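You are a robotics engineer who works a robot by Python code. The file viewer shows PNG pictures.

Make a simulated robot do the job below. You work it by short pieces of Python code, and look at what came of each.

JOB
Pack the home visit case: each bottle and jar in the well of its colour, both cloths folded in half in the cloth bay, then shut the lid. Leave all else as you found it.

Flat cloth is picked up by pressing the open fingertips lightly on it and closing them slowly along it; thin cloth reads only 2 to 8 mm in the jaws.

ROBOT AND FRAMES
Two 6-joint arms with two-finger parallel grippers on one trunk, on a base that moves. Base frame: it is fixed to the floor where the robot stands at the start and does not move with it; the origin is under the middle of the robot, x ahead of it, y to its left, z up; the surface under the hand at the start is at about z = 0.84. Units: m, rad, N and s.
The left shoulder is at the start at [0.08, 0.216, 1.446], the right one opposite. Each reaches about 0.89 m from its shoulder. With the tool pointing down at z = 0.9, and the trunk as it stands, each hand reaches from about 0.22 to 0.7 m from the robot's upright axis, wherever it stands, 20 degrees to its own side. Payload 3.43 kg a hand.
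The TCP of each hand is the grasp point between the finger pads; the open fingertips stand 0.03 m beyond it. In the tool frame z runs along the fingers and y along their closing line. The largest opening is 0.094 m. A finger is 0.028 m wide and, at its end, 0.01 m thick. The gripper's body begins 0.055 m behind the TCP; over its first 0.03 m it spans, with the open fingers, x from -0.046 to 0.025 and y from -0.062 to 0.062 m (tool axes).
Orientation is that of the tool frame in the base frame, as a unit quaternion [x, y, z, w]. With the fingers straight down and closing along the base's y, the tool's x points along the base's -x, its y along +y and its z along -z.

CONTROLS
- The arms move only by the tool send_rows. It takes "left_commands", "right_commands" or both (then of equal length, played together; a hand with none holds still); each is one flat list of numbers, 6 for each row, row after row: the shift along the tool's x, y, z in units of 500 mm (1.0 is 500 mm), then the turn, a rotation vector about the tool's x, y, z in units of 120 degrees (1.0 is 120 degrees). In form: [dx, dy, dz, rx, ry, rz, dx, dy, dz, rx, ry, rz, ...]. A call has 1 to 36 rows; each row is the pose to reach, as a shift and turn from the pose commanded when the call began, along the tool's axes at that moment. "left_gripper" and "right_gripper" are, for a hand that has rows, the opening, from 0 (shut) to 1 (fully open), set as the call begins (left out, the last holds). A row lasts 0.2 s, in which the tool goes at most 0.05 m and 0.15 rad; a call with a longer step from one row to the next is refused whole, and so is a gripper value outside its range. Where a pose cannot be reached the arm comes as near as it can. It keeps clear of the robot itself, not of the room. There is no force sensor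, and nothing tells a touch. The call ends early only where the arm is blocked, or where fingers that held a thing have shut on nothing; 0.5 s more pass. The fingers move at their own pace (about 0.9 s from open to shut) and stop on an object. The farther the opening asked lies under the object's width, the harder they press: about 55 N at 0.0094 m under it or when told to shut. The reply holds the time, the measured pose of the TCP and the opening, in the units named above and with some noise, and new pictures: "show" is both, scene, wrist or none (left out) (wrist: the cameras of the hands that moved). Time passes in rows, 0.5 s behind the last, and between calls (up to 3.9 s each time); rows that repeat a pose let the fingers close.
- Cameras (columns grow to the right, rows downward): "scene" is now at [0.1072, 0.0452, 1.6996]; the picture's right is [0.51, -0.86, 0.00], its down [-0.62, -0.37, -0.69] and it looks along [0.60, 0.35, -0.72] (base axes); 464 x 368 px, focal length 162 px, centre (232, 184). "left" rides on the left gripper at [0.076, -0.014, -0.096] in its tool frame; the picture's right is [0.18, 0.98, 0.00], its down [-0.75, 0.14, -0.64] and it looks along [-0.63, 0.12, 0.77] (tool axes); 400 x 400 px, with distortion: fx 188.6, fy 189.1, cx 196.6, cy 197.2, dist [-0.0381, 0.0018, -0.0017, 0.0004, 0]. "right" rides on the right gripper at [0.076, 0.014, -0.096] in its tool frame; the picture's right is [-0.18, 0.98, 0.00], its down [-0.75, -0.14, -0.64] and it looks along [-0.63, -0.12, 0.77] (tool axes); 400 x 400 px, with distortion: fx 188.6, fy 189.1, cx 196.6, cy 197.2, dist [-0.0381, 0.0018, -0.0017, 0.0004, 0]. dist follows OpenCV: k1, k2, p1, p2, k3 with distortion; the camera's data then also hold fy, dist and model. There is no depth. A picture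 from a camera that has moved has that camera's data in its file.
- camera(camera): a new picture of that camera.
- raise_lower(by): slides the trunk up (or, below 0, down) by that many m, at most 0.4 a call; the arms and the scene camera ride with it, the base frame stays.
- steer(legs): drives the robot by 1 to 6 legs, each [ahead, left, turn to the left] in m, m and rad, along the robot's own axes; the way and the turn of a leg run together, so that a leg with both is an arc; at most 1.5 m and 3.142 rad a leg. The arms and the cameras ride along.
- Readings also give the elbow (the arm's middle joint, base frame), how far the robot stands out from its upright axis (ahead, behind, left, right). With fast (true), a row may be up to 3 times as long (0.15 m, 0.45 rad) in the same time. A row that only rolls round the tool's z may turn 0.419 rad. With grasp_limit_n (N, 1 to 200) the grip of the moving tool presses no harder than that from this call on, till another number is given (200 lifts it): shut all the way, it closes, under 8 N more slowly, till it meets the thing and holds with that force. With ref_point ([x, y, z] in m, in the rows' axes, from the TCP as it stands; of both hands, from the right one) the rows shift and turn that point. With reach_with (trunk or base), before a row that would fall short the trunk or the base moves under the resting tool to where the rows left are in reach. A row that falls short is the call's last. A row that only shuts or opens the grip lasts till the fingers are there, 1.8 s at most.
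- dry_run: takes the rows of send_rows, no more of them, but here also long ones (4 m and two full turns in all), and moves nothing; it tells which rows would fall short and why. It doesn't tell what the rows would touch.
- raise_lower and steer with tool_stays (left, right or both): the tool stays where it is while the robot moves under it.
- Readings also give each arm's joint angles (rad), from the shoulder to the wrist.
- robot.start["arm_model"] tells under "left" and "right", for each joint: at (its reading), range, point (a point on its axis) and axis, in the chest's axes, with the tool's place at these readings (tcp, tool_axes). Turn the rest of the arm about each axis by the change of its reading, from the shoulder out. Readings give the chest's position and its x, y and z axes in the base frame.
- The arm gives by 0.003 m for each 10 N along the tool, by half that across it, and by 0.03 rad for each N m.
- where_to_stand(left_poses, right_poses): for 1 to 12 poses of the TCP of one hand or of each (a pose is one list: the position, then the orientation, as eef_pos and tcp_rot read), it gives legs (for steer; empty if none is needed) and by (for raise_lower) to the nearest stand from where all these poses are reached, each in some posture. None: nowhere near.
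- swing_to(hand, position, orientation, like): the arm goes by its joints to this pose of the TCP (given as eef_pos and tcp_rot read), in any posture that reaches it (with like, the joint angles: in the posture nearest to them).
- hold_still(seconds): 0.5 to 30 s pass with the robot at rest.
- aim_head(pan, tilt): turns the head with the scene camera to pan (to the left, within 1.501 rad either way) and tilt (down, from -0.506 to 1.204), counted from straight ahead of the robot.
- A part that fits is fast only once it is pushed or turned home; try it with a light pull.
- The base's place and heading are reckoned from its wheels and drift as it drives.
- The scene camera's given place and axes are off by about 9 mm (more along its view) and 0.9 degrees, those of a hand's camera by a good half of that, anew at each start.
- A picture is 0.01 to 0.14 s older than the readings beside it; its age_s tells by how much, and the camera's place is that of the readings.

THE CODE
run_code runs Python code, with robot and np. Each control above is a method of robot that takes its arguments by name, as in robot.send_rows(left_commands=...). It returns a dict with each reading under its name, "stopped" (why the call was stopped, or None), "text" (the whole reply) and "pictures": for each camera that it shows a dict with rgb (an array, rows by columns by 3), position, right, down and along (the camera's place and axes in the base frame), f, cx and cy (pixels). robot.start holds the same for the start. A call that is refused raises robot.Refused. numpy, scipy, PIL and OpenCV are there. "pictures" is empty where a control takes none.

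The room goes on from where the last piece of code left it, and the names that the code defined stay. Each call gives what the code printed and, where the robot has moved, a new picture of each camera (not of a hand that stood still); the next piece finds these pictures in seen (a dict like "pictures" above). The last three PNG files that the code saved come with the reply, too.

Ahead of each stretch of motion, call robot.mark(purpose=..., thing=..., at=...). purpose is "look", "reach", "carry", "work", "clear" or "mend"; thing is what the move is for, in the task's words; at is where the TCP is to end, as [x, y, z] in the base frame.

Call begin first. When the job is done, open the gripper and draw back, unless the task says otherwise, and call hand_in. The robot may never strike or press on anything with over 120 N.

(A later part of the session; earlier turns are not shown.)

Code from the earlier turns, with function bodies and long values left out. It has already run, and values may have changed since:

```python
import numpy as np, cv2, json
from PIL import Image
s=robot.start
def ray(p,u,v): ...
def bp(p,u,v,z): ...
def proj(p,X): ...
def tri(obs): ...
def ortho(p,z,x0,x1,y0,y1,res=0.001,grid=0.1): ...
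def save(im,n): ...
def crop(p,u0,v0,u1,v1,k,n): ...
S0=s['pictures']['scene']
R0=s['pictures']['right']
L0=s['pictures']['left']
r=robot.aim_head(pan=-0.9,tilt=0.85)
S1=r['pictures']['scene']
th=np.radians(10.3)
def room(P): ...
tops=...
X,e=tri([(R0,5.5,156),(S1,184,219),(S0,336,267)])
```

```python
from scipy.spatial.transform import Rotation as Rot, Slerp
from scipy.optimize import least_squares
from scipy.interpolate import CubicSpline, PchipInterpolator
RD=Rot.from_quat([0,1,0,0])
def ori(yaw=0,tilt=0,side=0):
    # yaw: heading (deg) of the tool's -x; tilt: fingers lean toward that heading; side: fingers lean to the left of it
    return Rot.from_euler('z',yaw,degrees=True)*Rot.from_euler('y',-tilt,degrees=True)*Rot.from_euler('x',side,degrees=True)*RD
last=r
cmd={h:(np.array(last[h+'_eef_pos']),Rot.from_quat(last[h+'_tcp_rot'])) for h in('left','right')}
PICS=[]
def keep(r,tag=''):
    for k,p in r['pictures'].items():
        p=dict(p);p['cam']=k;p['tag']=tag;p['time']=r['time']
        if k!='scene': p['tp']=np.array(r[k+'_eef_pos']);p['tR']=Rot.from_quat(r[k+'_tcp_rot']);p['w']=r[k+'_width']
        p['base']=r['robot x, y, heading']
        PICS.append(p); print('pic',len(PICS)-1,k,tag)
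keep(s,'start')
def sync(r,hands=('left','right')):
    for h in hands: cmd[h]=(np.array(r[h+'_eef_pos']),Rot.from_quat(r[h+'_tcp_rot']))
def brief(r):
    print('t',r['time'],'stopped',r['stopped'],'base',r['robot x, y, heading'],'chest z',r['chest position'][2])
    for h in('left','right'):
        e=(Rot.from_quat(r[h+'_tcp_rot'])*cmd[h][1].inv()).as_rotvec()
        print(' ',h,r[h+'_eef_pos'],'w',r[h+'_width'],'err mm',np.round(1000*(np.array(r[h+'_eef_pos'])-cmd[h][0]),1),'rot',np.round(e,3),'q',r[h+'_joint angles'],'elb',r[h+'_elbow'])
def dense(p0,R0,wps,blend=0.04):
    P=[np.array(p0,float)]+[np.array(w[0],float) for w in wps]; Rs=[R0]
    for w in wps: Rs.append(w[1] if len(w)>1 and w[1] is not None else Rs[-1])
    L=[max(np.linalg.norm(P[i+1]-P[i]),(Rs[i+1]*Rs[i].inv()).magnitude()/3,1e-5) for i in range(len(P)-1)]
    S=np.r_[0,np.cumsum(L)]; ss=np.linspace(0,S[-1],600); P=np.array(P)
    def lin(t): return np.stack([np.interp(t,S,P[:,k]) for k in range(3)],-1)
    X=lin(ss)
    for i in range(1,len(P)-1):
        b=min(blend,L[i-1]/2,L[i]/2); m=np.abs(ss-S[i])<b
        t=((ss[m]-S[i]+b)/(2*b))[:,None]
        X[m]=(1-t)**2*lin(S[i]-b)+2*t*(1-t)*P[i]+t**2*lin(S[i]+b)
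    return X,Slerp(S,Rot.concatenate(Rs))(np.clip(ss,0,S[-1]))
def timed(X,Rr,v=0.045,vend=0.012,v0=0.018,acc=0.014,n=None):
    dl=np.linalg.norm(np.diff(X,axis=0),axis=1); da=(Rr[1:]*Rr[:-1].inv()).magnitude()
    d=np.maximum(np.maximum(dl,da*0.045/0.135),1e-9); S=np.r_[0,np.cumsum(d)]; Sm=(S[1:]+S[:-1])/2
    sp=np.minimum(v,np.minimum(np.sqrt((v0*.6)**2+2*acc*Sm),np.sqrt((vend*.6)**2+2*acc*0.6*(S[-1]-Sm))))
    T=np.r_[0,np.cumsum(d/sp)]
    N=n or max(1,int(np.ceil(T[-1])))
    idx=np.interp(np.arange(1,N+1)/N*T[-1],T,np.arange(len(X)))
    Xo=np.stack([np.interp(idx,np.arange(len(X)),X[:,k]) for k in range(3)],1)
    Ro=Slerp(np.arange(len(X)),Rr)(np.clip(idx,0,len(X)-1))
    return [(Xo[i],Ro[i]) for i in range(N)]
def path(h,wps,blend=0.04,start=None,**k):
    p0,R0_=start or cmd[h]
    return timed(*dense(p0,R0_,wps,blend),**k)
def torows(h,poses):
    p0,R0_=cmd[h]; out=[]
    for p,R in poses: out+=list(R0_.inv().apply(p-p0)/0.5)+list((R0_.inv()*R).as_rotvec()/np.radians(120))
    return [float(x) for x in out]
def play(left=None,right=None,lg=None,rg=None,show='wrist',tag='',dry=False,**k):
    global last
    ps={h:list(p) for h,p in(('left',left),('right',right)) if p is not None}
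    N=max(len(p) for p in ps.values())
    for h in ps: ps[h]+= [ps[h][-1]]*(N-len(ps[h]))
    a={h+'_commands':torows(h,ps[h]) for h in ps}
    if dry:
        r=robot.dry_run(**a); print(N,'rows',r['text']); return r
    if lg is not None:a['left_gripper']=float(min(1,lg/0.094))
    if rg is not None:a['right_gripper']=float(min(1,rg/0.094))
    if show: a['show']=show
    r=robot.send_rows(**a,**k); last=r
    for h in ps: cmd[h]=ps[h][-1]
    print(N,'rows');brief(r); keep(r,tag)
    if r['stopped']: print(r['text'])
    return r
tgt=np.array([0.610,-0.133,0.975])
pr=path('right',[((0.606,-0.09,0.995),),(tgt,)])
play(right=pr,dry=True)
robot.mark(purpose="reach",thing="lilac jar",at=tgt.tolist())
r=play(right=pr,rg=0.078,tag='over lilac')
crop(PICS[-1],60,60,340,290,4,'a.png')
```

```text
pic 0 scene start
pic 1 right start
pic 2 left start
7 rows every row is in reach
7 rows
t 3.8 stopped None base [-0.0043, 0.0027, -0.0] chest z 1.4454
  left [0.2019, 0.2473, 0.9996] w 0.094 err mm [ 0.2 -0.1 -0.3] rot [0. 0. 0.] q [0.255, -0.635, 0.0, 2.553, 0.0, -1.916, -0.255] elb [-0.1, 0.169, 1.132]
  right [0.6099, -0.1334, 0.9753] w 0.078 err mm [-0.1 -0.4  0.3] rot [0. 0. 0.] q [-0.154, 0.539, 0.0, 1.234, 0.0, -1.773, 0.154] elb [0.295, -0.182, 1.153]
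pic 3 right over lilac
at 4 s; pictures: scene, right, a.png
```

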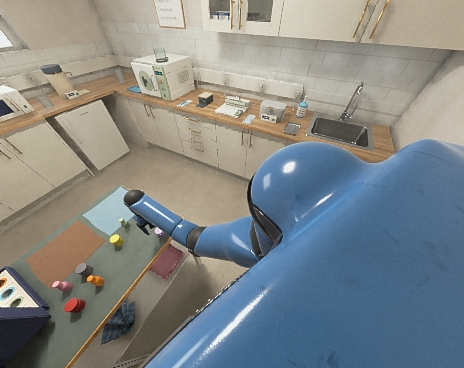

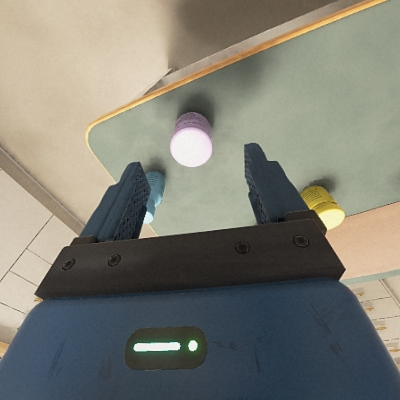

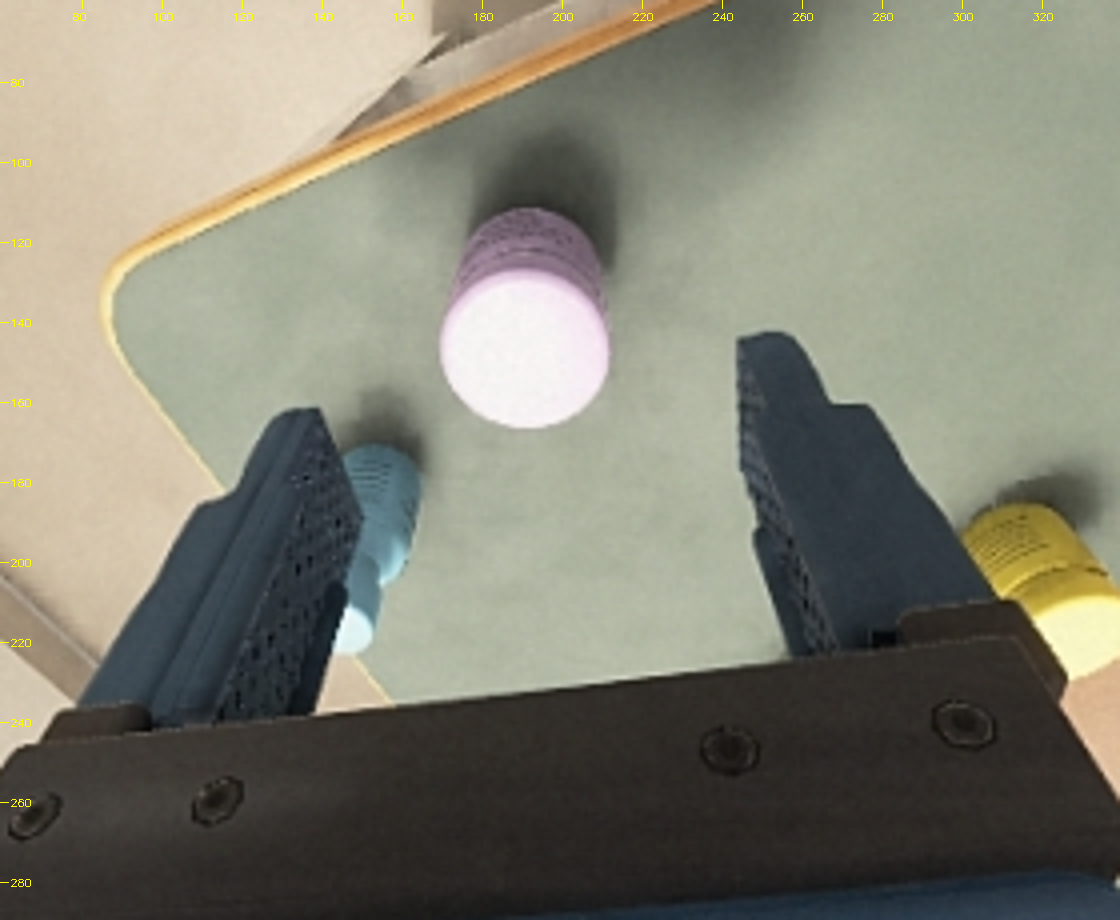

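```python
S2=seen['scene']
CAL={'left':np.zeros(6),'right':np.zeros(6)}
NOM={}
for h,i in(('right',1),('left',2)):
    p=PICS[i];Rm=np.stack([p['right'],p['down'],p['along']],1)
    NOM[h]=(p['tR'].inv().apply(p['position']-p['tp']),p['tR'].inv()*Rot.from_matrix(Rm));print(h,NOM[h][0],NOM[h][1].as_matrix().T.round(4))
def cp(p,cal=None):
    if isinstance(p,int):p=PICS[p]
    if p.get('cam','scene')=='scene': return p
    c=(cal or CAL)[p['cam']]
    q=dict(p);Rm=Rot.from_rotvec(p['tR'].apply(c[3:])).as_matrix()
    q['position']=p['position']+p['tR'].apply(c[:3])
    for k in('right','down','along'):q[k]=Rm@p[k]
    return q
def tool2w(p,X): return p['tp']+p['tR'].apply(X)
def overlay(p,pts,box,k,n,col=(255,0,0),lines=()):
    u0,v0,u1,v1=box
    im=p['rgb'][v0:v1,u0:u1]
    im=np.array(Image.fromarray(im).resize((im.shape[1]*k,im.shape[0]*k),Image.BICUBIC))
    st=10 if k>=6 else 20
    for u in range((u0//st+1)*st,u1,st):
        c=int((u-u0+.5)*k); cv2.line(im,(c,0),(c,8),(255,255,0),1); cv2.putText(im,str(u),(c-10,20),0,0.35,(255,255,0),1)
    for v in range((v0//st+1)*st,v1,st):
        c=int((v-v0+.5)*k); cv2.line(im,(0,c),(8,c),(255,255,0),1); cv2.putText(im,str(v),(10,c+4),0,0.35,(255,255,0),1)
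    if len(pts):
        for u,v in proj(p,np.array(pts)): cv2.circle(im,(int((u-u0+.5)*k),int((v-v0+.5)*k)),1,col,-1)
    for L in lines:
        uv=(proj(p,np.array(L))-[u0-.5,v0-.5])*k
        cv2.polylines(im,[uv.astype(np.int32)],False,(0,255,0),1)
    save(im,n)
def circ(c,rad,n=48):
    a=np.linspace(0,2*np.pi,n,endpoint=False); return np.array(c)+rad*np.stack([np.cos(a),np.sin(a),0*a],1)
def fingl(p):
    w=p['w']/2;L=[]
    for sg in(1,-1):
        L.append(tool2w(p,[[.014,sg*w,-.03],[.014,sg*w,.03],[-.014,sg*w,.03],[-.014,sg*w,-.03]]))
        L.append(tool2w(p,[[.014,sg*w,.03],[.014,sg*(w+.01),.03]]))
    return L
X,e=tri([(PICS[1],68.5,173),(PICS[3],190.5,147)]);print(X,e)
overlay(PICS[3],circ(X,0.021),(90,90,310,250),6,'a.png',lines=fingl(PICS[3]))
overlay(PICS[1],circ(X,0.021),(40,110,310,250),5,'b.png',lines=fingl(PICS[1]))
overlay(PICS[2],[],(60,110,330,260),5,'c.png',lines=fingl(PICS[2]))
```

```text
right [ 0.0765  0.015  -0.0964] [[-0.1839  0.9829  0.0013]
 [-0.7539 -0.1402 -0.6418]
 [-0.6307 -0.119   0.7669]]
left [ 0.0772 -0.0152 -0.0961] [[ 1.846e-01  9.828e-01  6.000e-04]
 [-7.536e-01  1.419e-01 -6.418e-01]
 [-6.309e-01  1.180e-01  7.668e-01]]
[ 0.61441688 -0.14043052  0.89125027] [array([0.2, 0.5]), array([-0.1, -0.7])]
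at 4 s; pictures: a.png, b.png, c.png
```

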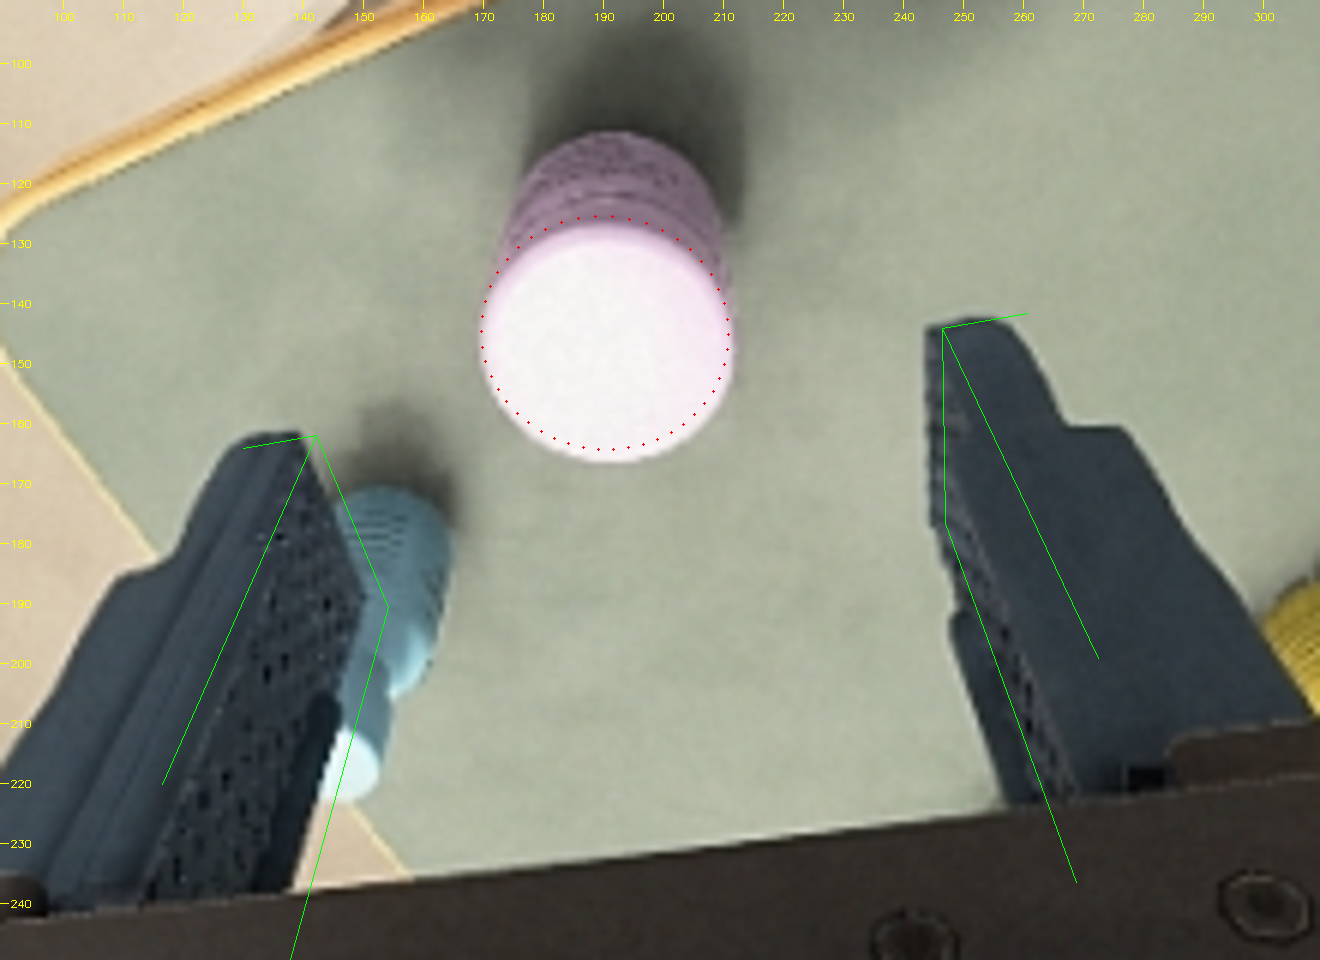

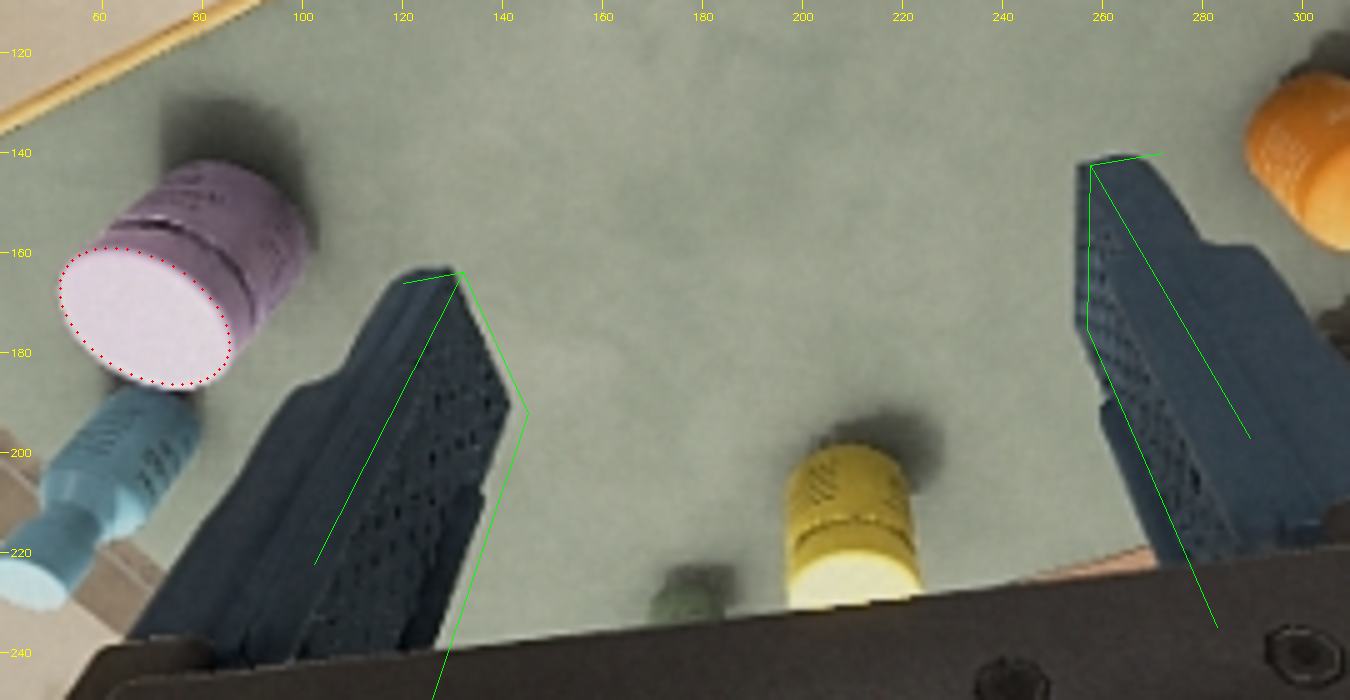

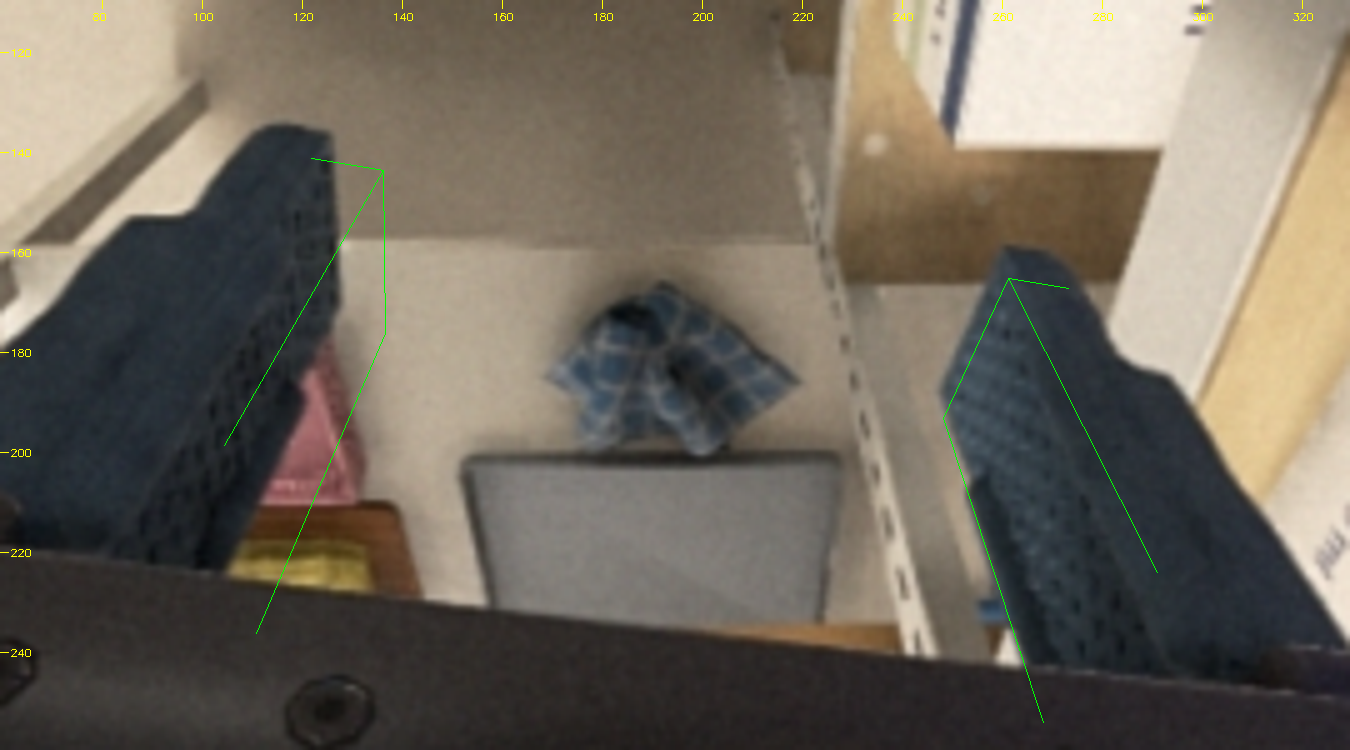

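```python
FING=[(3,-1,1,139.3,161.5),(3,-1,-1,150.2,189.5),(3,1,1,243.7,143.8),(3,1,-1,244.6,177),
(1,-1,1,130,162.9),(1,-1,-1,141.5,190.5),(1,1,1,254.8,142.3),(1,1,-1,255,175),
(2,-1,1,125.4,135.8),(2,-1,-1,127.4,170),(2,1,1,260.2,158.8),(2,1,-1,247.7,187.5)]
SCR=[(1,0,68.5,263.2),(1,1,113.8,259.2),(1,2,242.2,247.2),(1,3,300.5,240.5),(2,0,56.8,244.5),(2,1,125.5,251.8),(2,2,275.2,266.5),(2,3,327.8,270.2)]
WP={'lilac0':[(1,68.5,173),(3,190.6,146.8)]}
def calib(verbose=True):
    global CAL,WX
    names=list(WP); X0=[tri([(cp(i),u,v) for i,u,v in WP[n]])[0] for n in names]
    def res(x,out=None):
        cal={'left':x[:6],'right':x[6:12]}; a,sx,sz,y1,y2,sx2=x[12:18]; R=[]
        C={}
        def c(i):
            if i not in C:C[i]=cp(i,cal)
            return C[i]
        for h in cal:R+=list(cal[h][:3]/0.004)+list(cal[h][3:]/0.007)
        R.append((a-0.014)/0.001)
        for i,sy,sxx,u,v in FING:
            p=c(i);e=proj(p,tool2w(p,[sxx*a,sy*p['w']/2,0.03]))[0]-[u,v];R+=list(e/0.8)
            if out is not None: out.append(('f',i,sy,sxx,e.round(1)))
        for i,k,u,v in SCR:
            p=c(i);e=proj(p,tool2w(p,[sx,[-y2,-y1,y1,y2][k],sz+(sx2 if k in(0,3) else 0)]))[0]-[u,v];R+=list(e/0.6)
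            if out is not None: out.append(('s',i,k,e.round(1)))
        for j,n in enumerate(names):
            for i,u,v in WP[n]:
                e=proj(c(i),x[18+3*j:21+3*j])[0]-[u,v];R+=list(e/0.6)
                if out is not None: out.append((n,i,e.round(1)))
        return np.array(R)
    x0=np.r_[CAL['left'],CAL['right'],0.014,0.02,-0.055,0.025,0.045,0,np.ravel(X0)]
    so=least_squares(res,x0,x_scale=0.001,loss='soft_l1',f_scale=2);x=so.x
    CAL={'left':x[:6],'right':x[6:12]};WX={n:x[18+3*j:21+3*j] for j,n in enumerate(names)}
    sd=np.sqrt(np.diag(np.linalg.inv(so.jac.T@so.jac)))
    print('L',(1000*x[:6]).round(1),'sd',(1000*sd[:6]).round(1));print('R',(1000*x[6:12]).round(1),'sd',(1000*sd[6:12]).round(1));print('geo',x[12:18].round(4),'cost',so.cost)
    if verbose:
        o=[];res(x,o)
        for l in o:print(l)
    for n in WX:print(n,WX[n].round(4))
calib()
def jarlines(c,zb,rad): return [circ(c,rad,49),circ([c[0],c[1],zb],rad*0.98,49)]
X=WX['lilac0']
overlay(cp(3),np.r_[circ(X,0.0212),circ([X[0],X[1],0.84],0.021)],(150,95,240,180),10,'a.png')
overlay(cp(1),np.r_[circ(X,0.0212),circ([X[0],X[1],0.84],0.021)],(30,125,120,240),10,'b.png')
```

```text
L [-7.4  4.2  6.1 -8.8 -5.2  1.9] sd [0.7 0.5 0.7 2.8 5.6 3.9]
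R [-1.7  1.3 -0.1  0.6  4.9 -9.7] sd [0.8 0.7 0.7 3.5 5.5 3.8]
geo [ 0.0135  0.0237 -0.0613  0.0215  0.0392 -0.    ] cost 10.089225476029865
('f', 3, -1, 1, array([ 0.2, -0.3]))
('f', 3, -1, -1, array([ 0.8, -0.2]))
('f', 3, 1, 1, array([0.3, 0.4]))
('f', 3, 1, -1, array([ 0. , -1.1]))
('f', 1, -1, 1, array([-0.6,  0.2]))
('f', 1, -1, -1, array([0.4, 0.3]))
('f', 1, 1, 1, array([0.3, 0.3]))
('f', 1, 1, -1, array([-0.5, -0.4]))
('f', 2, -1, 1, array([ 0.4, -0.1]))
('f', 2, -1, -1, array([0.3, 0.4]))
('f', 2, 1, 1, array([ 0.5, -0.2]))
('f', 2, 1, -1, array([-0.2,  0.6]))
('s', 1, 0, array([-0.1,  0.2]))
('s', 1, 1, array([0.1, 0.3]))
('s', 1, 2, array([-0.2, -0.3]))
('s', 1, 3, array([-0., -0.]))
('s', 2, 0, array([-0.3, -0.2]))
('s', 2, 1, array([0.1, 0.2]))
('s', 2, 2, array([ 0.4, -0.3]))
('s', 2, 3, array([-0.5,  0.1]))
('lilac0', 1, array([-0. , -0.1]))
('lilac0', 3, array([0., 0.]))
lilac0 [ 0.6163 -0.1384  0.8906]
at 4 s; pictures: a.png, b.png
```

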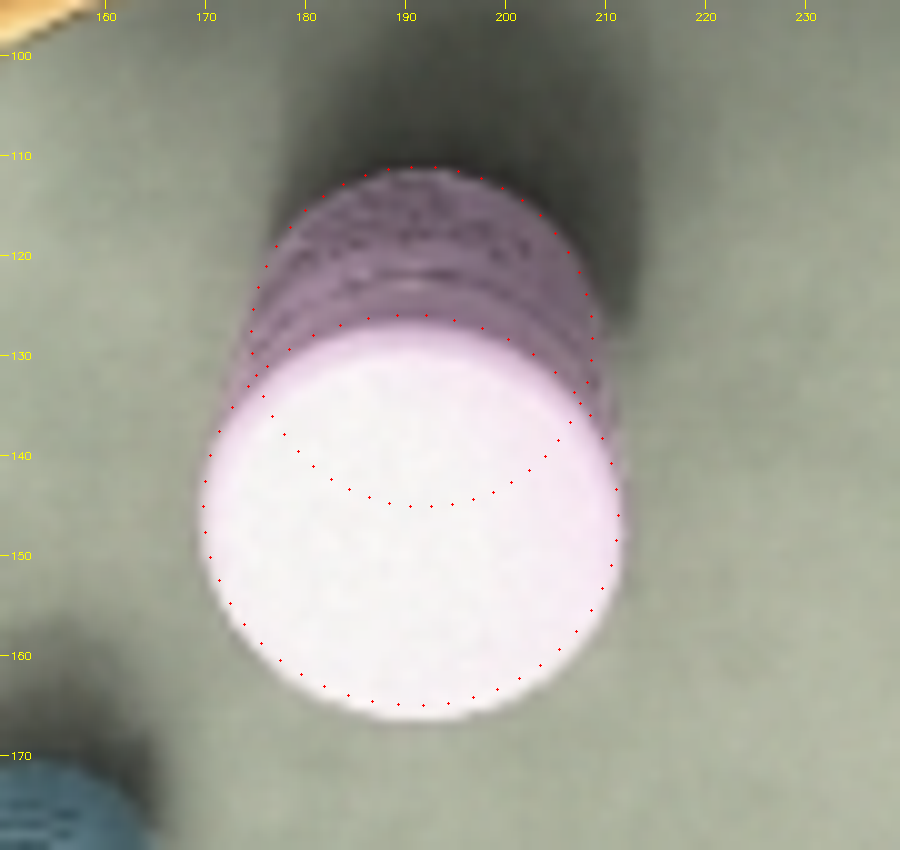

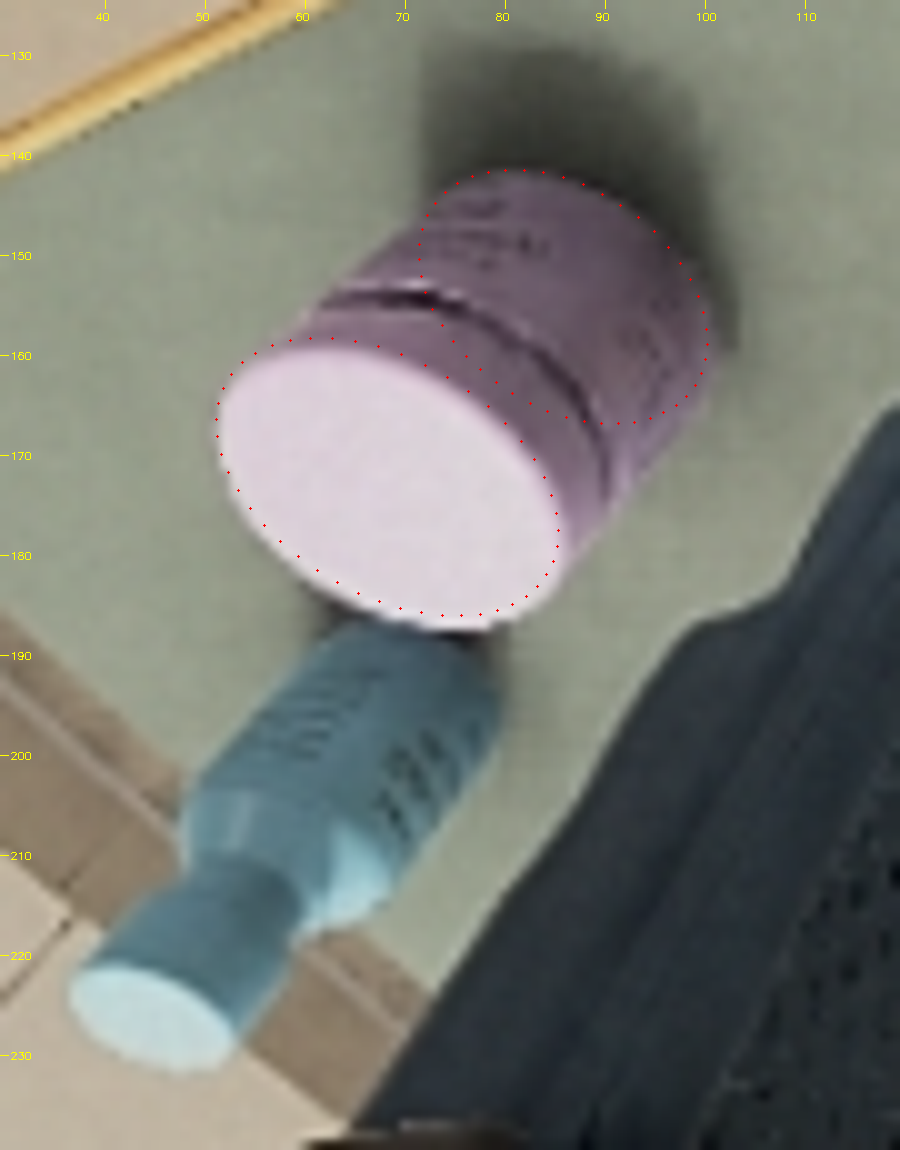

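```python
g=np.array([0.6166,-0.1384,0.904])
robot.mark(purpose="reach",thing="lilac jar",at=g.tolist())
r=play(right=path('right',[((g[0],g[1],0.94),),(g,)]),show=None)
r=play(right=[cmd['right']],rg=0,grasp_limit_n=18,tag='grip lilac')
if 0.035<r['right_width']<0.05:
    c=np.array([0.42,-0.25,1.04])
    robot.mark(purpose="carry",thing="lilac jar",at=c.tolist())
    r=play(right=path('right',[((g[0],g[1],0.99),),(c,)],blend=0.05),tag='lilac lifted')
```

```text
4 rows
t 5.0 stopped None base [-0.0043, 0.0027, -0.0] chest z 1.4454
  left [0.2019, 0.2474, 0.9996] w 0.094 err mm [ 0.2  0.  -0.3] rot [0. 0. 0.] q [0.255, -0.637, 0.0, 2.553, 0.0, -1.916, -0.255] elb [-0.1, 0.169, 1.132]
  right [0.6171, -0.1385, 0.9038] w 0.078 err mm [ 0.5 -0.1 -0.2] rot [0. 0. 0.] q [-0.143, 0.571, 0.0, 0.955, 0.0, -1.525, 0.143] elb [0.305, -0.183, 1.161]
1 rows
t 7.9 stopped None base [-0.0043, 0.0027, -0.0] chest z 1.4454
  left [0.2018, 0.2474, 0.9996] w 0.094 err mm [ 0.1  0.  -0.3] rot [0. 0. 0.] q [0.255, -0.635, 0.0, 2.553, 0.0, -1.916, -0.255] elb [-0.1, 0.169, 1.132]
  right [0.6168, -0.1384, 0.904] w 0.0428 err mm [0.2 0.  0. ] rot [-0.002  0.002  0.   ] q [-0.143, 0.572, 0.0, 0.953, 0.0, -1.527, 0.143] elb [0.305, -0.183, 1.161]
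pic 4 right grip lilac
10 rows
t 9.7 stopped None base [-0.0042, 0.0028, -0.0] chest z 1.4454
  left [0.2024, 0.2476, 0.9995] w 0.094 err mm [ 0.7  0.2 -0.4] rot [0. 0. 0.] q [0.255, -0.635, 0.0, 2.553, 0.0, -1.916, -0.255] elb [-0.099, 0.169, 1.132]
  right [0.5322, -0.1867, 1.0106] w 0.0428 err mm [112.2  63.3 -29.4] rot [ 0.    -0.004  0.   ] q [-0.063, 0.319, 0.0, 1.695, 0.0, -2.011, 0.063] elb [0.229, -0.206, 1.113]
pic 5 right lilac lifted
at 10 s; pictures: scene, right
```

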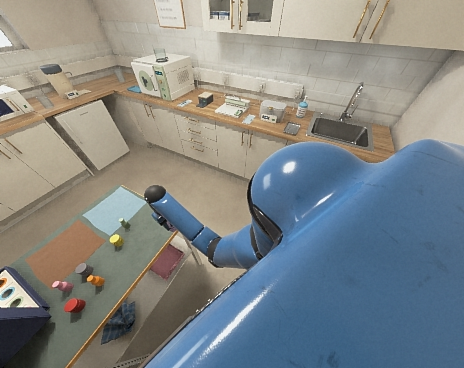

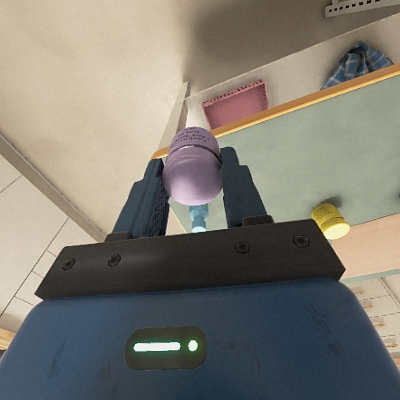

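```python
print(r['text'])
sync(r,['right'])
AM=s['arm_model'];JJ=[0,1,3,4,5,6]
def rotm(ax,t):
    x,y,z=ax;K=np.array([[0,-z,y],[z,0,-x],[-y,x,0]]);return np.eye(3)+np.sin(t)*K+(1-np.cos(t))*K@K
def fk(h,q,jac=False):
    m=AM[h];R=np.eye(3);t=np.zeros(3);pts=[];axs=[]
    for j,qq in zip(JJ,q):
        ax=np.array(m['axis'][j]);ax=ax/np.linalg.norm(ax);pt=np.array(m['point'][j])
        pts.append(R@pt+t);axs.append(R@ax)
        Rj=rotm(ax,qq-m['at'][j]);t=R@(pt-Rj@pt)+t;R=R@Rj
    p=R@np.array(m['tcp'])+t;Rt=R@np.array(m['tool_axes']).T
    if jac:
        J=np.array([np.r_[np.cross(a,p-b),a] for a,b in zip(axs,pts)]).T
        return p,Rt,pts,J
    return p,Rt,pts
def ikc(h,p,R,q0):
    q=np.array(q0,float)
    for it in range(60):
        pp,Rt,pts,J=fk(h,q,True)
        e=np.r_[p-pp,Rot.from_matrix(R@Rt.T).as_rotvec()*0.3];J[3:]*=0.3
        if np.linalg.norm(e)<1e-5:break
        dq=J.T@np.linalg.solve(J@J.T+1e-4*np.eye(6),e);q+=dq*min(1,0.4/np.abs(dq).max())
    rg=np.array(AM[h]['range'])[JJ]
    mar=np.minimum(q-rg[:,0],rg[:,1]-q)
    return q,np.linalg.norm(e),mar,pts
def chest(r=None):
    r=r or last; return np.array(r['chest position']),np.array(r['chest axes']).T
def curq(h): return np.array(last[h+'_joint angles'])[JJ]
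def ik(h,p,R,q0=None,ch=None):
    c,A=ch or chest()
    q,e,mar,pts=ikc(h,A.T@(np.array(p)-c),A.T@R.as_matrix(),curq(h) if q0 is None else q0)
    return q,e,mar,[c+A@x for x in pts]
def check(h,poses,ch=None,q0=None,v=False):
    q=curq(h) if q0 is None else q0;worst=(9,);el=9;emax=0;dq=0
    for i,(p,R) in enumerate(poses):
        qn,e,mar,pts=ik(h,p,R,q,ch);dq=max(dq,np.abs(qn-q).max());q=qn;emax=max(emax,e);el=min(el,pts[2][2])
        if mar.min()<worst[0]:worst=(round(mar.min(),3),'row',i,'joint',int(mar.argmin()))
        if v:print(i,p.round(3),q.round(2),round(e,4),pts[2].round(3))
    print(h,len(poses),'rows; margin',worst,'err',round(emax,4),'elbow z min',round(el,3),'max dq',round(dq,2),'end q',q.round(2))
    return worst[0]>0.005 and emax<5e-4
print(ik('right',r['right_eef_pos'],Rot.from_quat(r['right_tcp_rot']))[:3])
for tilt in(0,15,25,35):
    print('tilt',tilt,' columns: radial distance from shoulder 0.15..0.8; rows: TCP z - shoulder z')
    for dz in np.arange(-0.25,-0.66,-0.04):
        line='';q=np.array([0,0,1.7,0,-1.7,0])
        for d in np.arange(0.15,0.81,0.025):
            qn,e,mar,pts=ikc('right',np.array([0.08+d,-0.2157,dz]),ori(0,tilt).as_matrix(),[0,0.2,1.5,0,-1.5,0])
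            line+='#' if(e<5e-4 and mar.min()>0.02 and qn[2]>0.3) else '.'
        print('%.2f'%dz,' '.join(line[i:i+4] for i in range(0,len(line),4)))
```

```text
time: 9.7
left_eef_pos: [0.2024, 0.2476, 0.9995]
left_tcp_rot: [0.0, 1.0, 0.0, 0.0]
left_width: 0.094
left_joint angles: [0.255, -0.635, 0.0, 2.553, 0.0, -1.916, -0.255]
left_elbow: [-0.099, 0.169, 1.132]
right_eef_pos: [0.5322, -0.1867, 1.0106]
right_tcp_rot: [0.0, 1.0, 0.0, 0.002]
right_width: 0.0428
right_joint angles: [-0.063, 0.319, 0.0, 1.695, 0.0, -2.011, 0.063]
right_elbow: [0.229, -0.206, 1.113]
right hand out of reach, approached as far as the arm can: row 6 (row 6: joint 5 at its end (1 is at the shoulder); short by 0.042 m and 0.0 rad)
right joints allow a turn about the tool's z of: [2.793, -2.967]
trunk travel left (down, up): [-0.777, 0.063]
robot x, y, heading: [-0.0042, 0.0028, -0.0]
stands out: [0.58, 0.33, 0.31, 0.3]
chest position: [0.001, 0.0002, 1.4454]
chest axes: [[1.0, 0.0, -0.0006], [0.0, 1.0, -0.0001], [0.0006, 0.0001, 1.0]]
head pan, tilt: [-0.902, 0.848]
(array([-6.38710196e-02,  3.19261462e-01,  1.69481320e+00, -2.56597481e-04,
       -2.00950217e+00,  6.37648797e-02]), np.float64(1.1024488094921754e-06), array([ 1.80362898e+00,  1.47118146e+00,  8.70816796e-01,  2.86208340e+00,
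       -2.37217401e-03,  2.93820512e+00]))
tilt 0  columns: radial distance from shoulder 0.15..0.8; rows: TCP z - shoulder z
-0.25 .... .... .... .... .... ##.. ...
-0.29 .... .... .... .... ...# ##.. ...
-0.33 .... .... .... .... ..## #... ...
-0.37 .... .... .... .... .### #... ...
-0.41 .... .... .... ...# #### #... ...
-0.45 #... .... .... #### #### .... ...
-0.49 #### #### #### #### ###. .... ...
-0.53 #### #### #### #### ###. .... ...
-0.57 #### #### #### #### ##.. .... ...
-0.61 #### #### #### #### #... .... ...
-0.65 #### #### #### ###. .... .... ...
tilt 15  columns: radial distance from shoulder 0.15..0.8; rows: TCP z - shoulder z
-0.25 .... .... .... .... ...# #### ...
-0.29 .... .... .... .... ..## #### ...
-0.33 .... .... .... .... #### ###. ...
-0.37 .... .... .... #### #### ###. ...
-0.41 .... #### #### #### #### ###. ...
-0.45 .### #### #### #### #### ##.. ...
-0.49 #### #### #### #### #### #... ...
-0.53 #### #### #### #### #### #... ...
-0.57 #### #### #### #### #### .... ...
-0.61 #### #### #### #### ##.. .... ...
-0.65 #### #### #### #### #... .... ...
tilt 25  columns: radial distance from shoulder 0.15..0.8; rows: TCP z - shoulder z
-0.25 .... .... .... .... .### #### #..
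-0.29 .... .... .... ..## #### #### #..
-0.33 .... .... ..## #### #### #### #..
-0.37 .... ..## #### #### #### #### ...
-0.41 .... #### #### #### #### #### ...
-0.45 .### #### #### #### #### ###. ...
-0.49 #### #### #### #### #### ##.. ...
-0.53 #### #### #### #### #### ##.. ...
-0.57 #### #### #### #### #### #... ...
-0.61 #### #### #### #### ###. .... ...
-0.65 #### #### #### #### ##.. .... ...
tilt 35  columns: radial distance from shoulder 0.15..0.8; rows: TCP z - shoulder z
-0.25 .... .... .... .### #### #### ##.
-0.29 .... .... .### #### #### #### ##.
-0.33 .... .... #### #### #### #### ##.
-0.37 .... ...# #### #### #### #### #..
-0.41 .... #### #### #### #### #### #..
-0.45 #### #### #### #### #### #### ...
-0.49 #### #### #### #### #### ###. ...
-0.53 #### #### #### #### #### ##.. ...
-0.57 #### #### #### #### #### #... ...
-0.61 #### #### #### #### #### .... ...
-0.65 #### #### #### #### ###. .... ...
at 10 s; pictures: none, as the robot has not moved
```

```python
def unroom(u,v,z=0): return np.array([u*np.cos(th)-v*np.sin(th),u*np.sin(th)+v*np.cos(th),z])
def relpose(bu,bv,bh,x,y,z,R=RD):
    a=np.radians(bh)+th;Rz=Rot.from_euler('z',a)
    return list(unroom(bu,bv)+Rz.apply([x,y,z]))+list((Rz*R).as_quat())
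for st in[(0.78,-0.85,90),(1.4,0.1,180)]:
    o=robot.where_to_stand(left_poses=[relpose(*st,0.68,0.216,0.92),relpose(*st,0.3,0.6,0.92)],right_poses=[relpose(*st,0.68,-0.216,0.92),relpose(*st,0.3,-0.6,0.92)])
    print(o['text'],unroom(*st[:2]),np.radians(st[2])+th)
crop(PICS[5],140,110,260,240,8,'a.png')
crop(PICS[4],110,110,260,240,7,'b.png')
crop(seen['scene'],0,170,200,330,6,'c.png');S3=seen['scene']
```

```text
legs: [[0.9, -0.525, 0.0], [0.0, 0.0, 1.571]]
by: 0.0 [ 0.91941221 -0.69683655  0.        ] 1.7505652397503124
legs: None
by: None [1.35955883 0.3487116  0.        ] 3.321361566545209
at 10 s; pictures: scene, a.png, b.png, c.png
```

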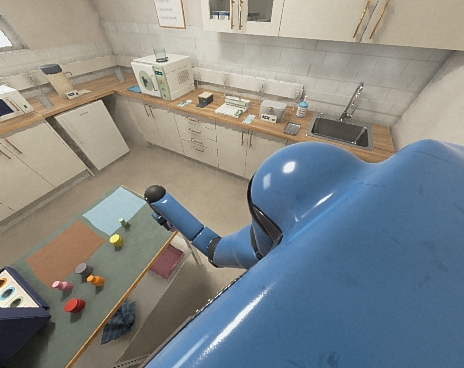

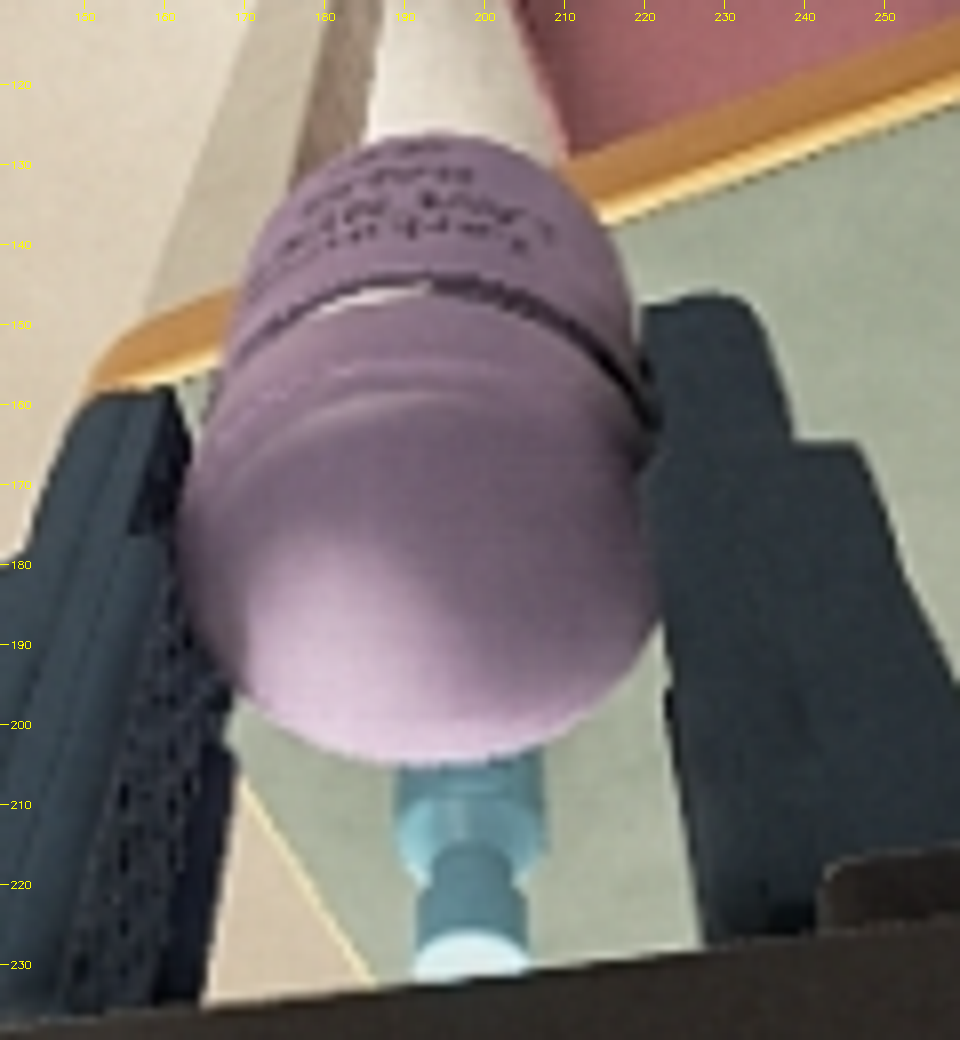

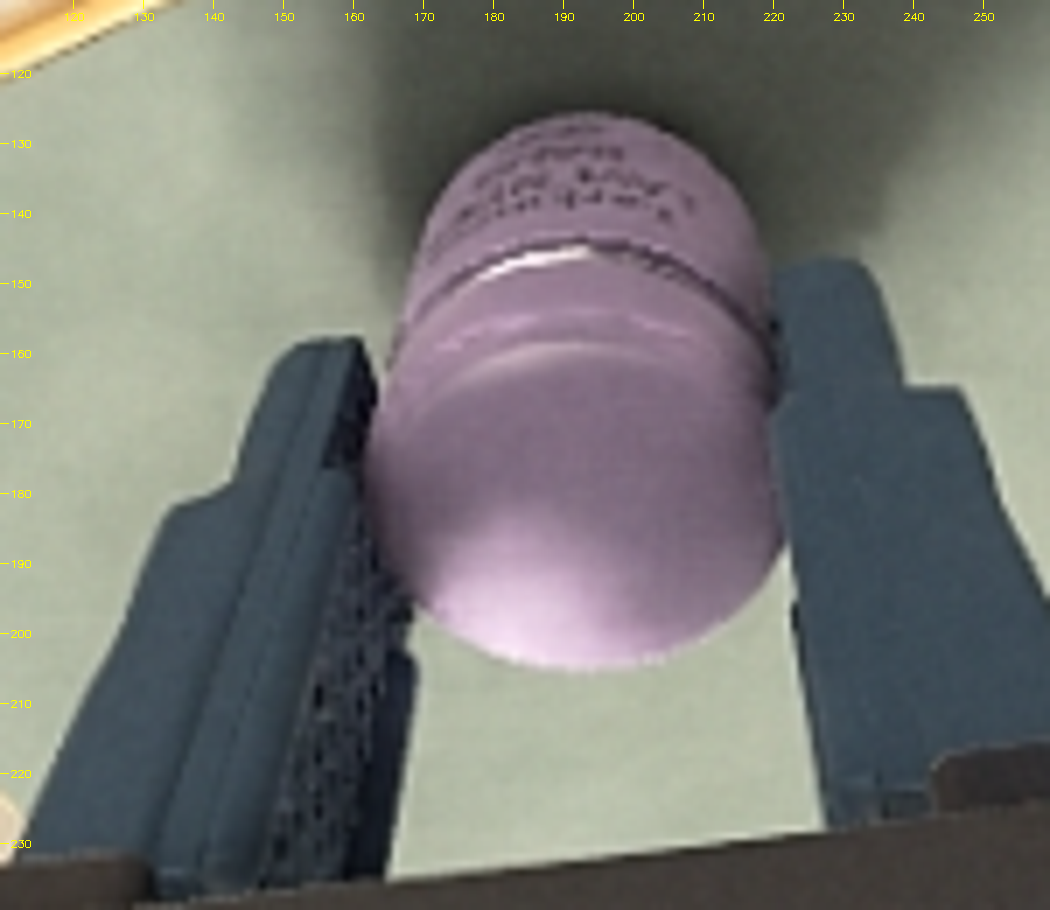

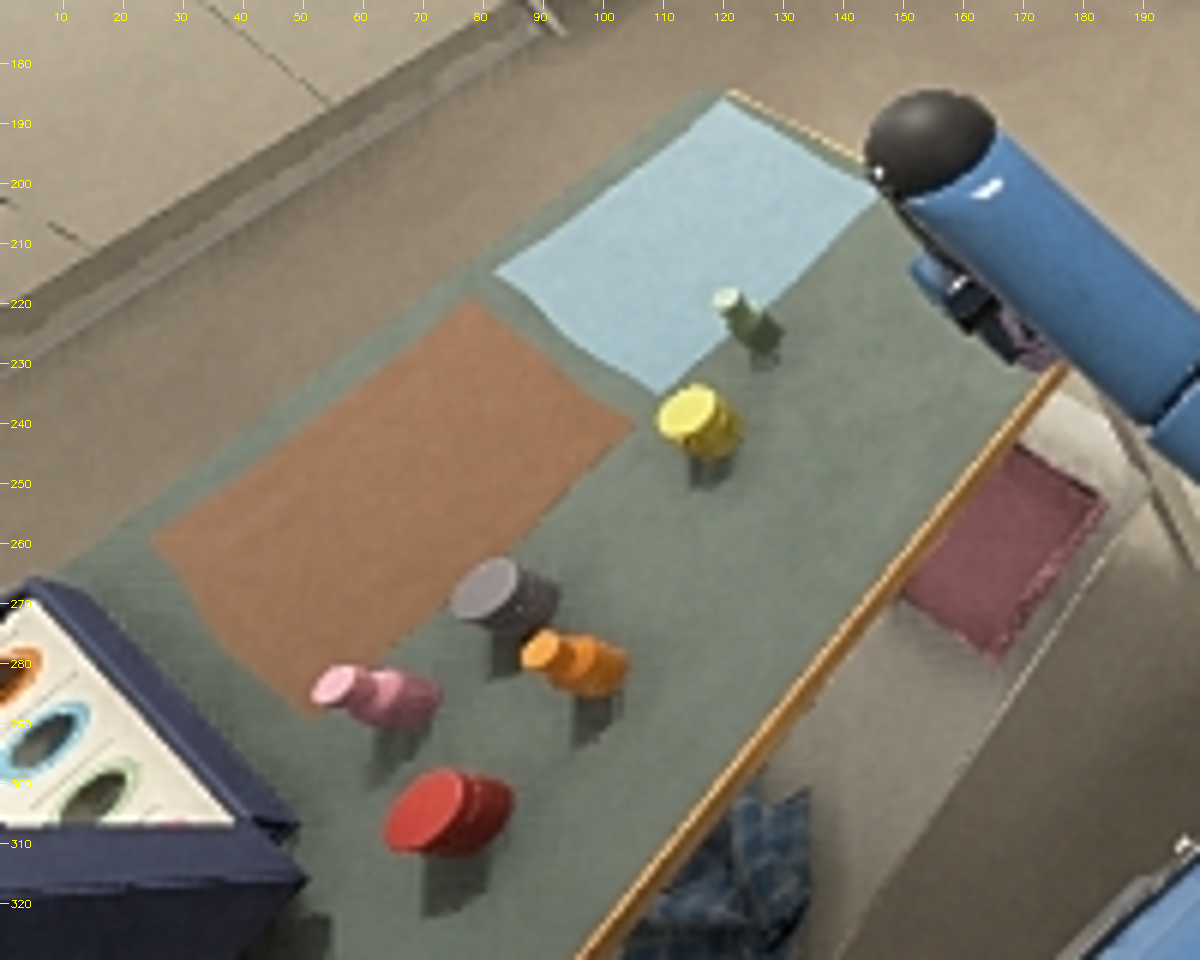

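```python
def leg(a,b):
    # a,b: (x,y,heading) in the base frame -> constant-twist leg
    t=(b[2]-a[2]+np.pi)%(2*np.pi)-np.pi;d=np.array(b[:2])-a[:2];m=a[2]+t/2
    d=np.array([[np.cos(m),np.sin(m)],[-np.sin(m),np.cos(m)]])@d
    if abs(t)>1e-6:d*=(t/2)/np.sin(t/2)
    return [float(d[0]),float(d[1]),float(t)]
def stand(u,v,h): return np.r_[unroom(u,v)[:2],np.radians(h)+th]
def basenow(): return np.array(last['robot x, y, heading'])
def handat(h,st):
    b=basenow();p=np.array(last[h+'_eef_pos'])-[b[0],b[1],0]
    return (Rot.from_euler('z',st[2]-b[2]).apply(p)+[st[0],st[1],0]).round(3).tolist()
b0=basenow();P1=stand(0.03,-0.36,-10.3);E=stand(0.78,-0.85,90)
l1=leg(b0,P1);l2=leg(P1,E);print(l1,l2)
robot.mark(purpose="carry",thing="lilac jar",at=handat('right',E))
r=robot.steer(legs=[l1,[x/2 for x in l2]]);last=r;sync(r);brief(r);print(r['text'])
b=basenow();print(room([b[0],b[1],0]),np.degrees(b[2]-th))
```

```text
[0.0980853485798921, -0.3516345472025845, 0.0] [0.2984910036361727, -0.9768032203768795, 1.750565239750312]
t 15.2 stopped None base [0.4243, -0.7198, 0.884] chest z 1.4454
  left [0.3639, -0.4122, 0.9998] w 0.094 err mm [0. 0. 0.] rot [0. 0. 0.] q [0.255, -0.635, 0.0, 2.553, 0.0, -1.916, -0.255] elb [0.233, -0.695, 1.132]
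  right [0.9089, -0.4323, 1.0101] w 0.0428 err mm [0. 0. 0.] rot [0. 0. 0.] q [-0.063, 0.319, 0.0, 1.695, 0.0, -2.011, 0.063] elb [0.731, -0.679, 1.113]
time: 15.2
left_eef_pos: [0.3639, -0.4122, 0.9998]
left_tcp_rot: [-0.428, 0.904, 0.001, 0.0]
left_width: 0.094
left_joint angles: [0.255, -0.635, 0.0, 2.553, 0.0, -1.916, -0.255]
left_elbow: [0.233, -0.695, 1.132]
right_eef_pos: [0.9089, -0.4323, 1.0101]
right_tcp_rot: [-0.428, 0.904, 0.001, 0.0]
right_width: 0.0428
right_joint angles: [-0.063, 0.319, 0.0, 1.695, 0.0, -2.011, 0.063]
right_elbow: [0.731, -0.679, 1.113]
trunk travel left (down, up): [-0.777, 0.063]
robot x, y, heading: [0.4243, -0.7198, 0.884]
stands out: [0.58, 0.38, 0.38, 0.35]
chest position: [0.428, -0.725, 1.4454]
chest axes: [[0.6336, 0.7737, -0.0007], [-0.7737, 0.6336, 0.001], [0.0012, 0.0, 1.0]]
head pan, tilt: [-0.902, 0.848]
[ 0.289 -0.784  0.   ] 40.34946908956477
at 15 s; pictures: scene, right, left
```

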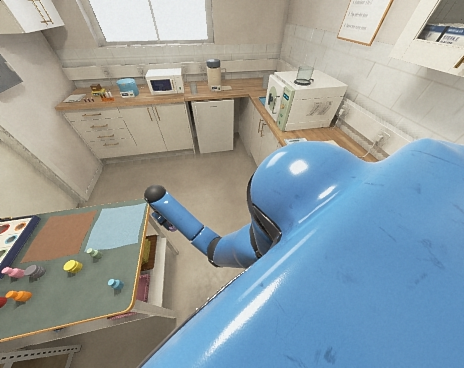

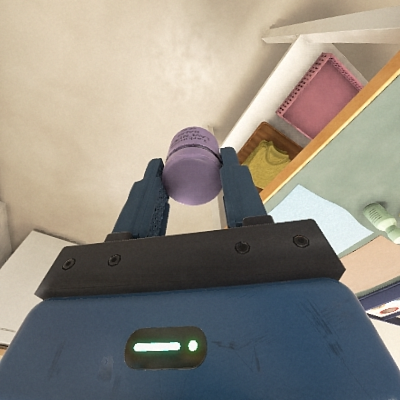

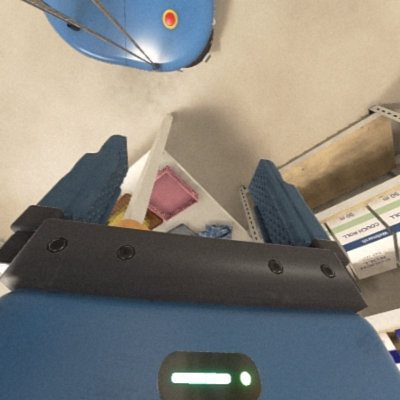

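```python
S4=seen['scene'];Lm=seen['left'];Rm_=seen['right']
robot.mark(purpose="look",thing="blue bottle",at=list(last['left_eef_pos']))
r=robot.aim_head(pan=0.0,tilt=1.0);last=r;keep(r,'corner');S5=PICS[-1]
X,e=tri([(cp(1),44.7,226),(cp(3),146.5,216.8),(cp(5),198.3,229.8)]);print('blue top',X,e);blue0=X
for p in(S4,S5): print(proj(p,X),proj(p,[X[0],X[1],0.84]))
overlay(S5,np.r_[circ(X,0.011),circ([X[0],X[1],0.84],0.015)],(110,60,310,230),6,'a.png')
overlay(cp(1),np.r_[circ(X,0.011),circ([X[0],X[1],0.84],0.015)],(30,165,100,240),10,'b.png')
overlay(cp(3),np.r_[circ(X,0.011),circ([X[0],X[1],0.84],0.015)],(125,160,185,230),10,'c.png')
```

```text
pic 6 scene corner
blue top [ 0.68096064 -0.20620593  0.91544687] [array([ 1. , -0.1]), array([-2.2, -0.5]), array([1. , 0.5])]
[[112.32652626 282.51196265]] [[121.56356125 285.91939225]]
[[208.26956803 189.51322437]] [[209.84439691 196.05597873]]
at 17 s; pictures: scene, a.png, b.png, c.png
```

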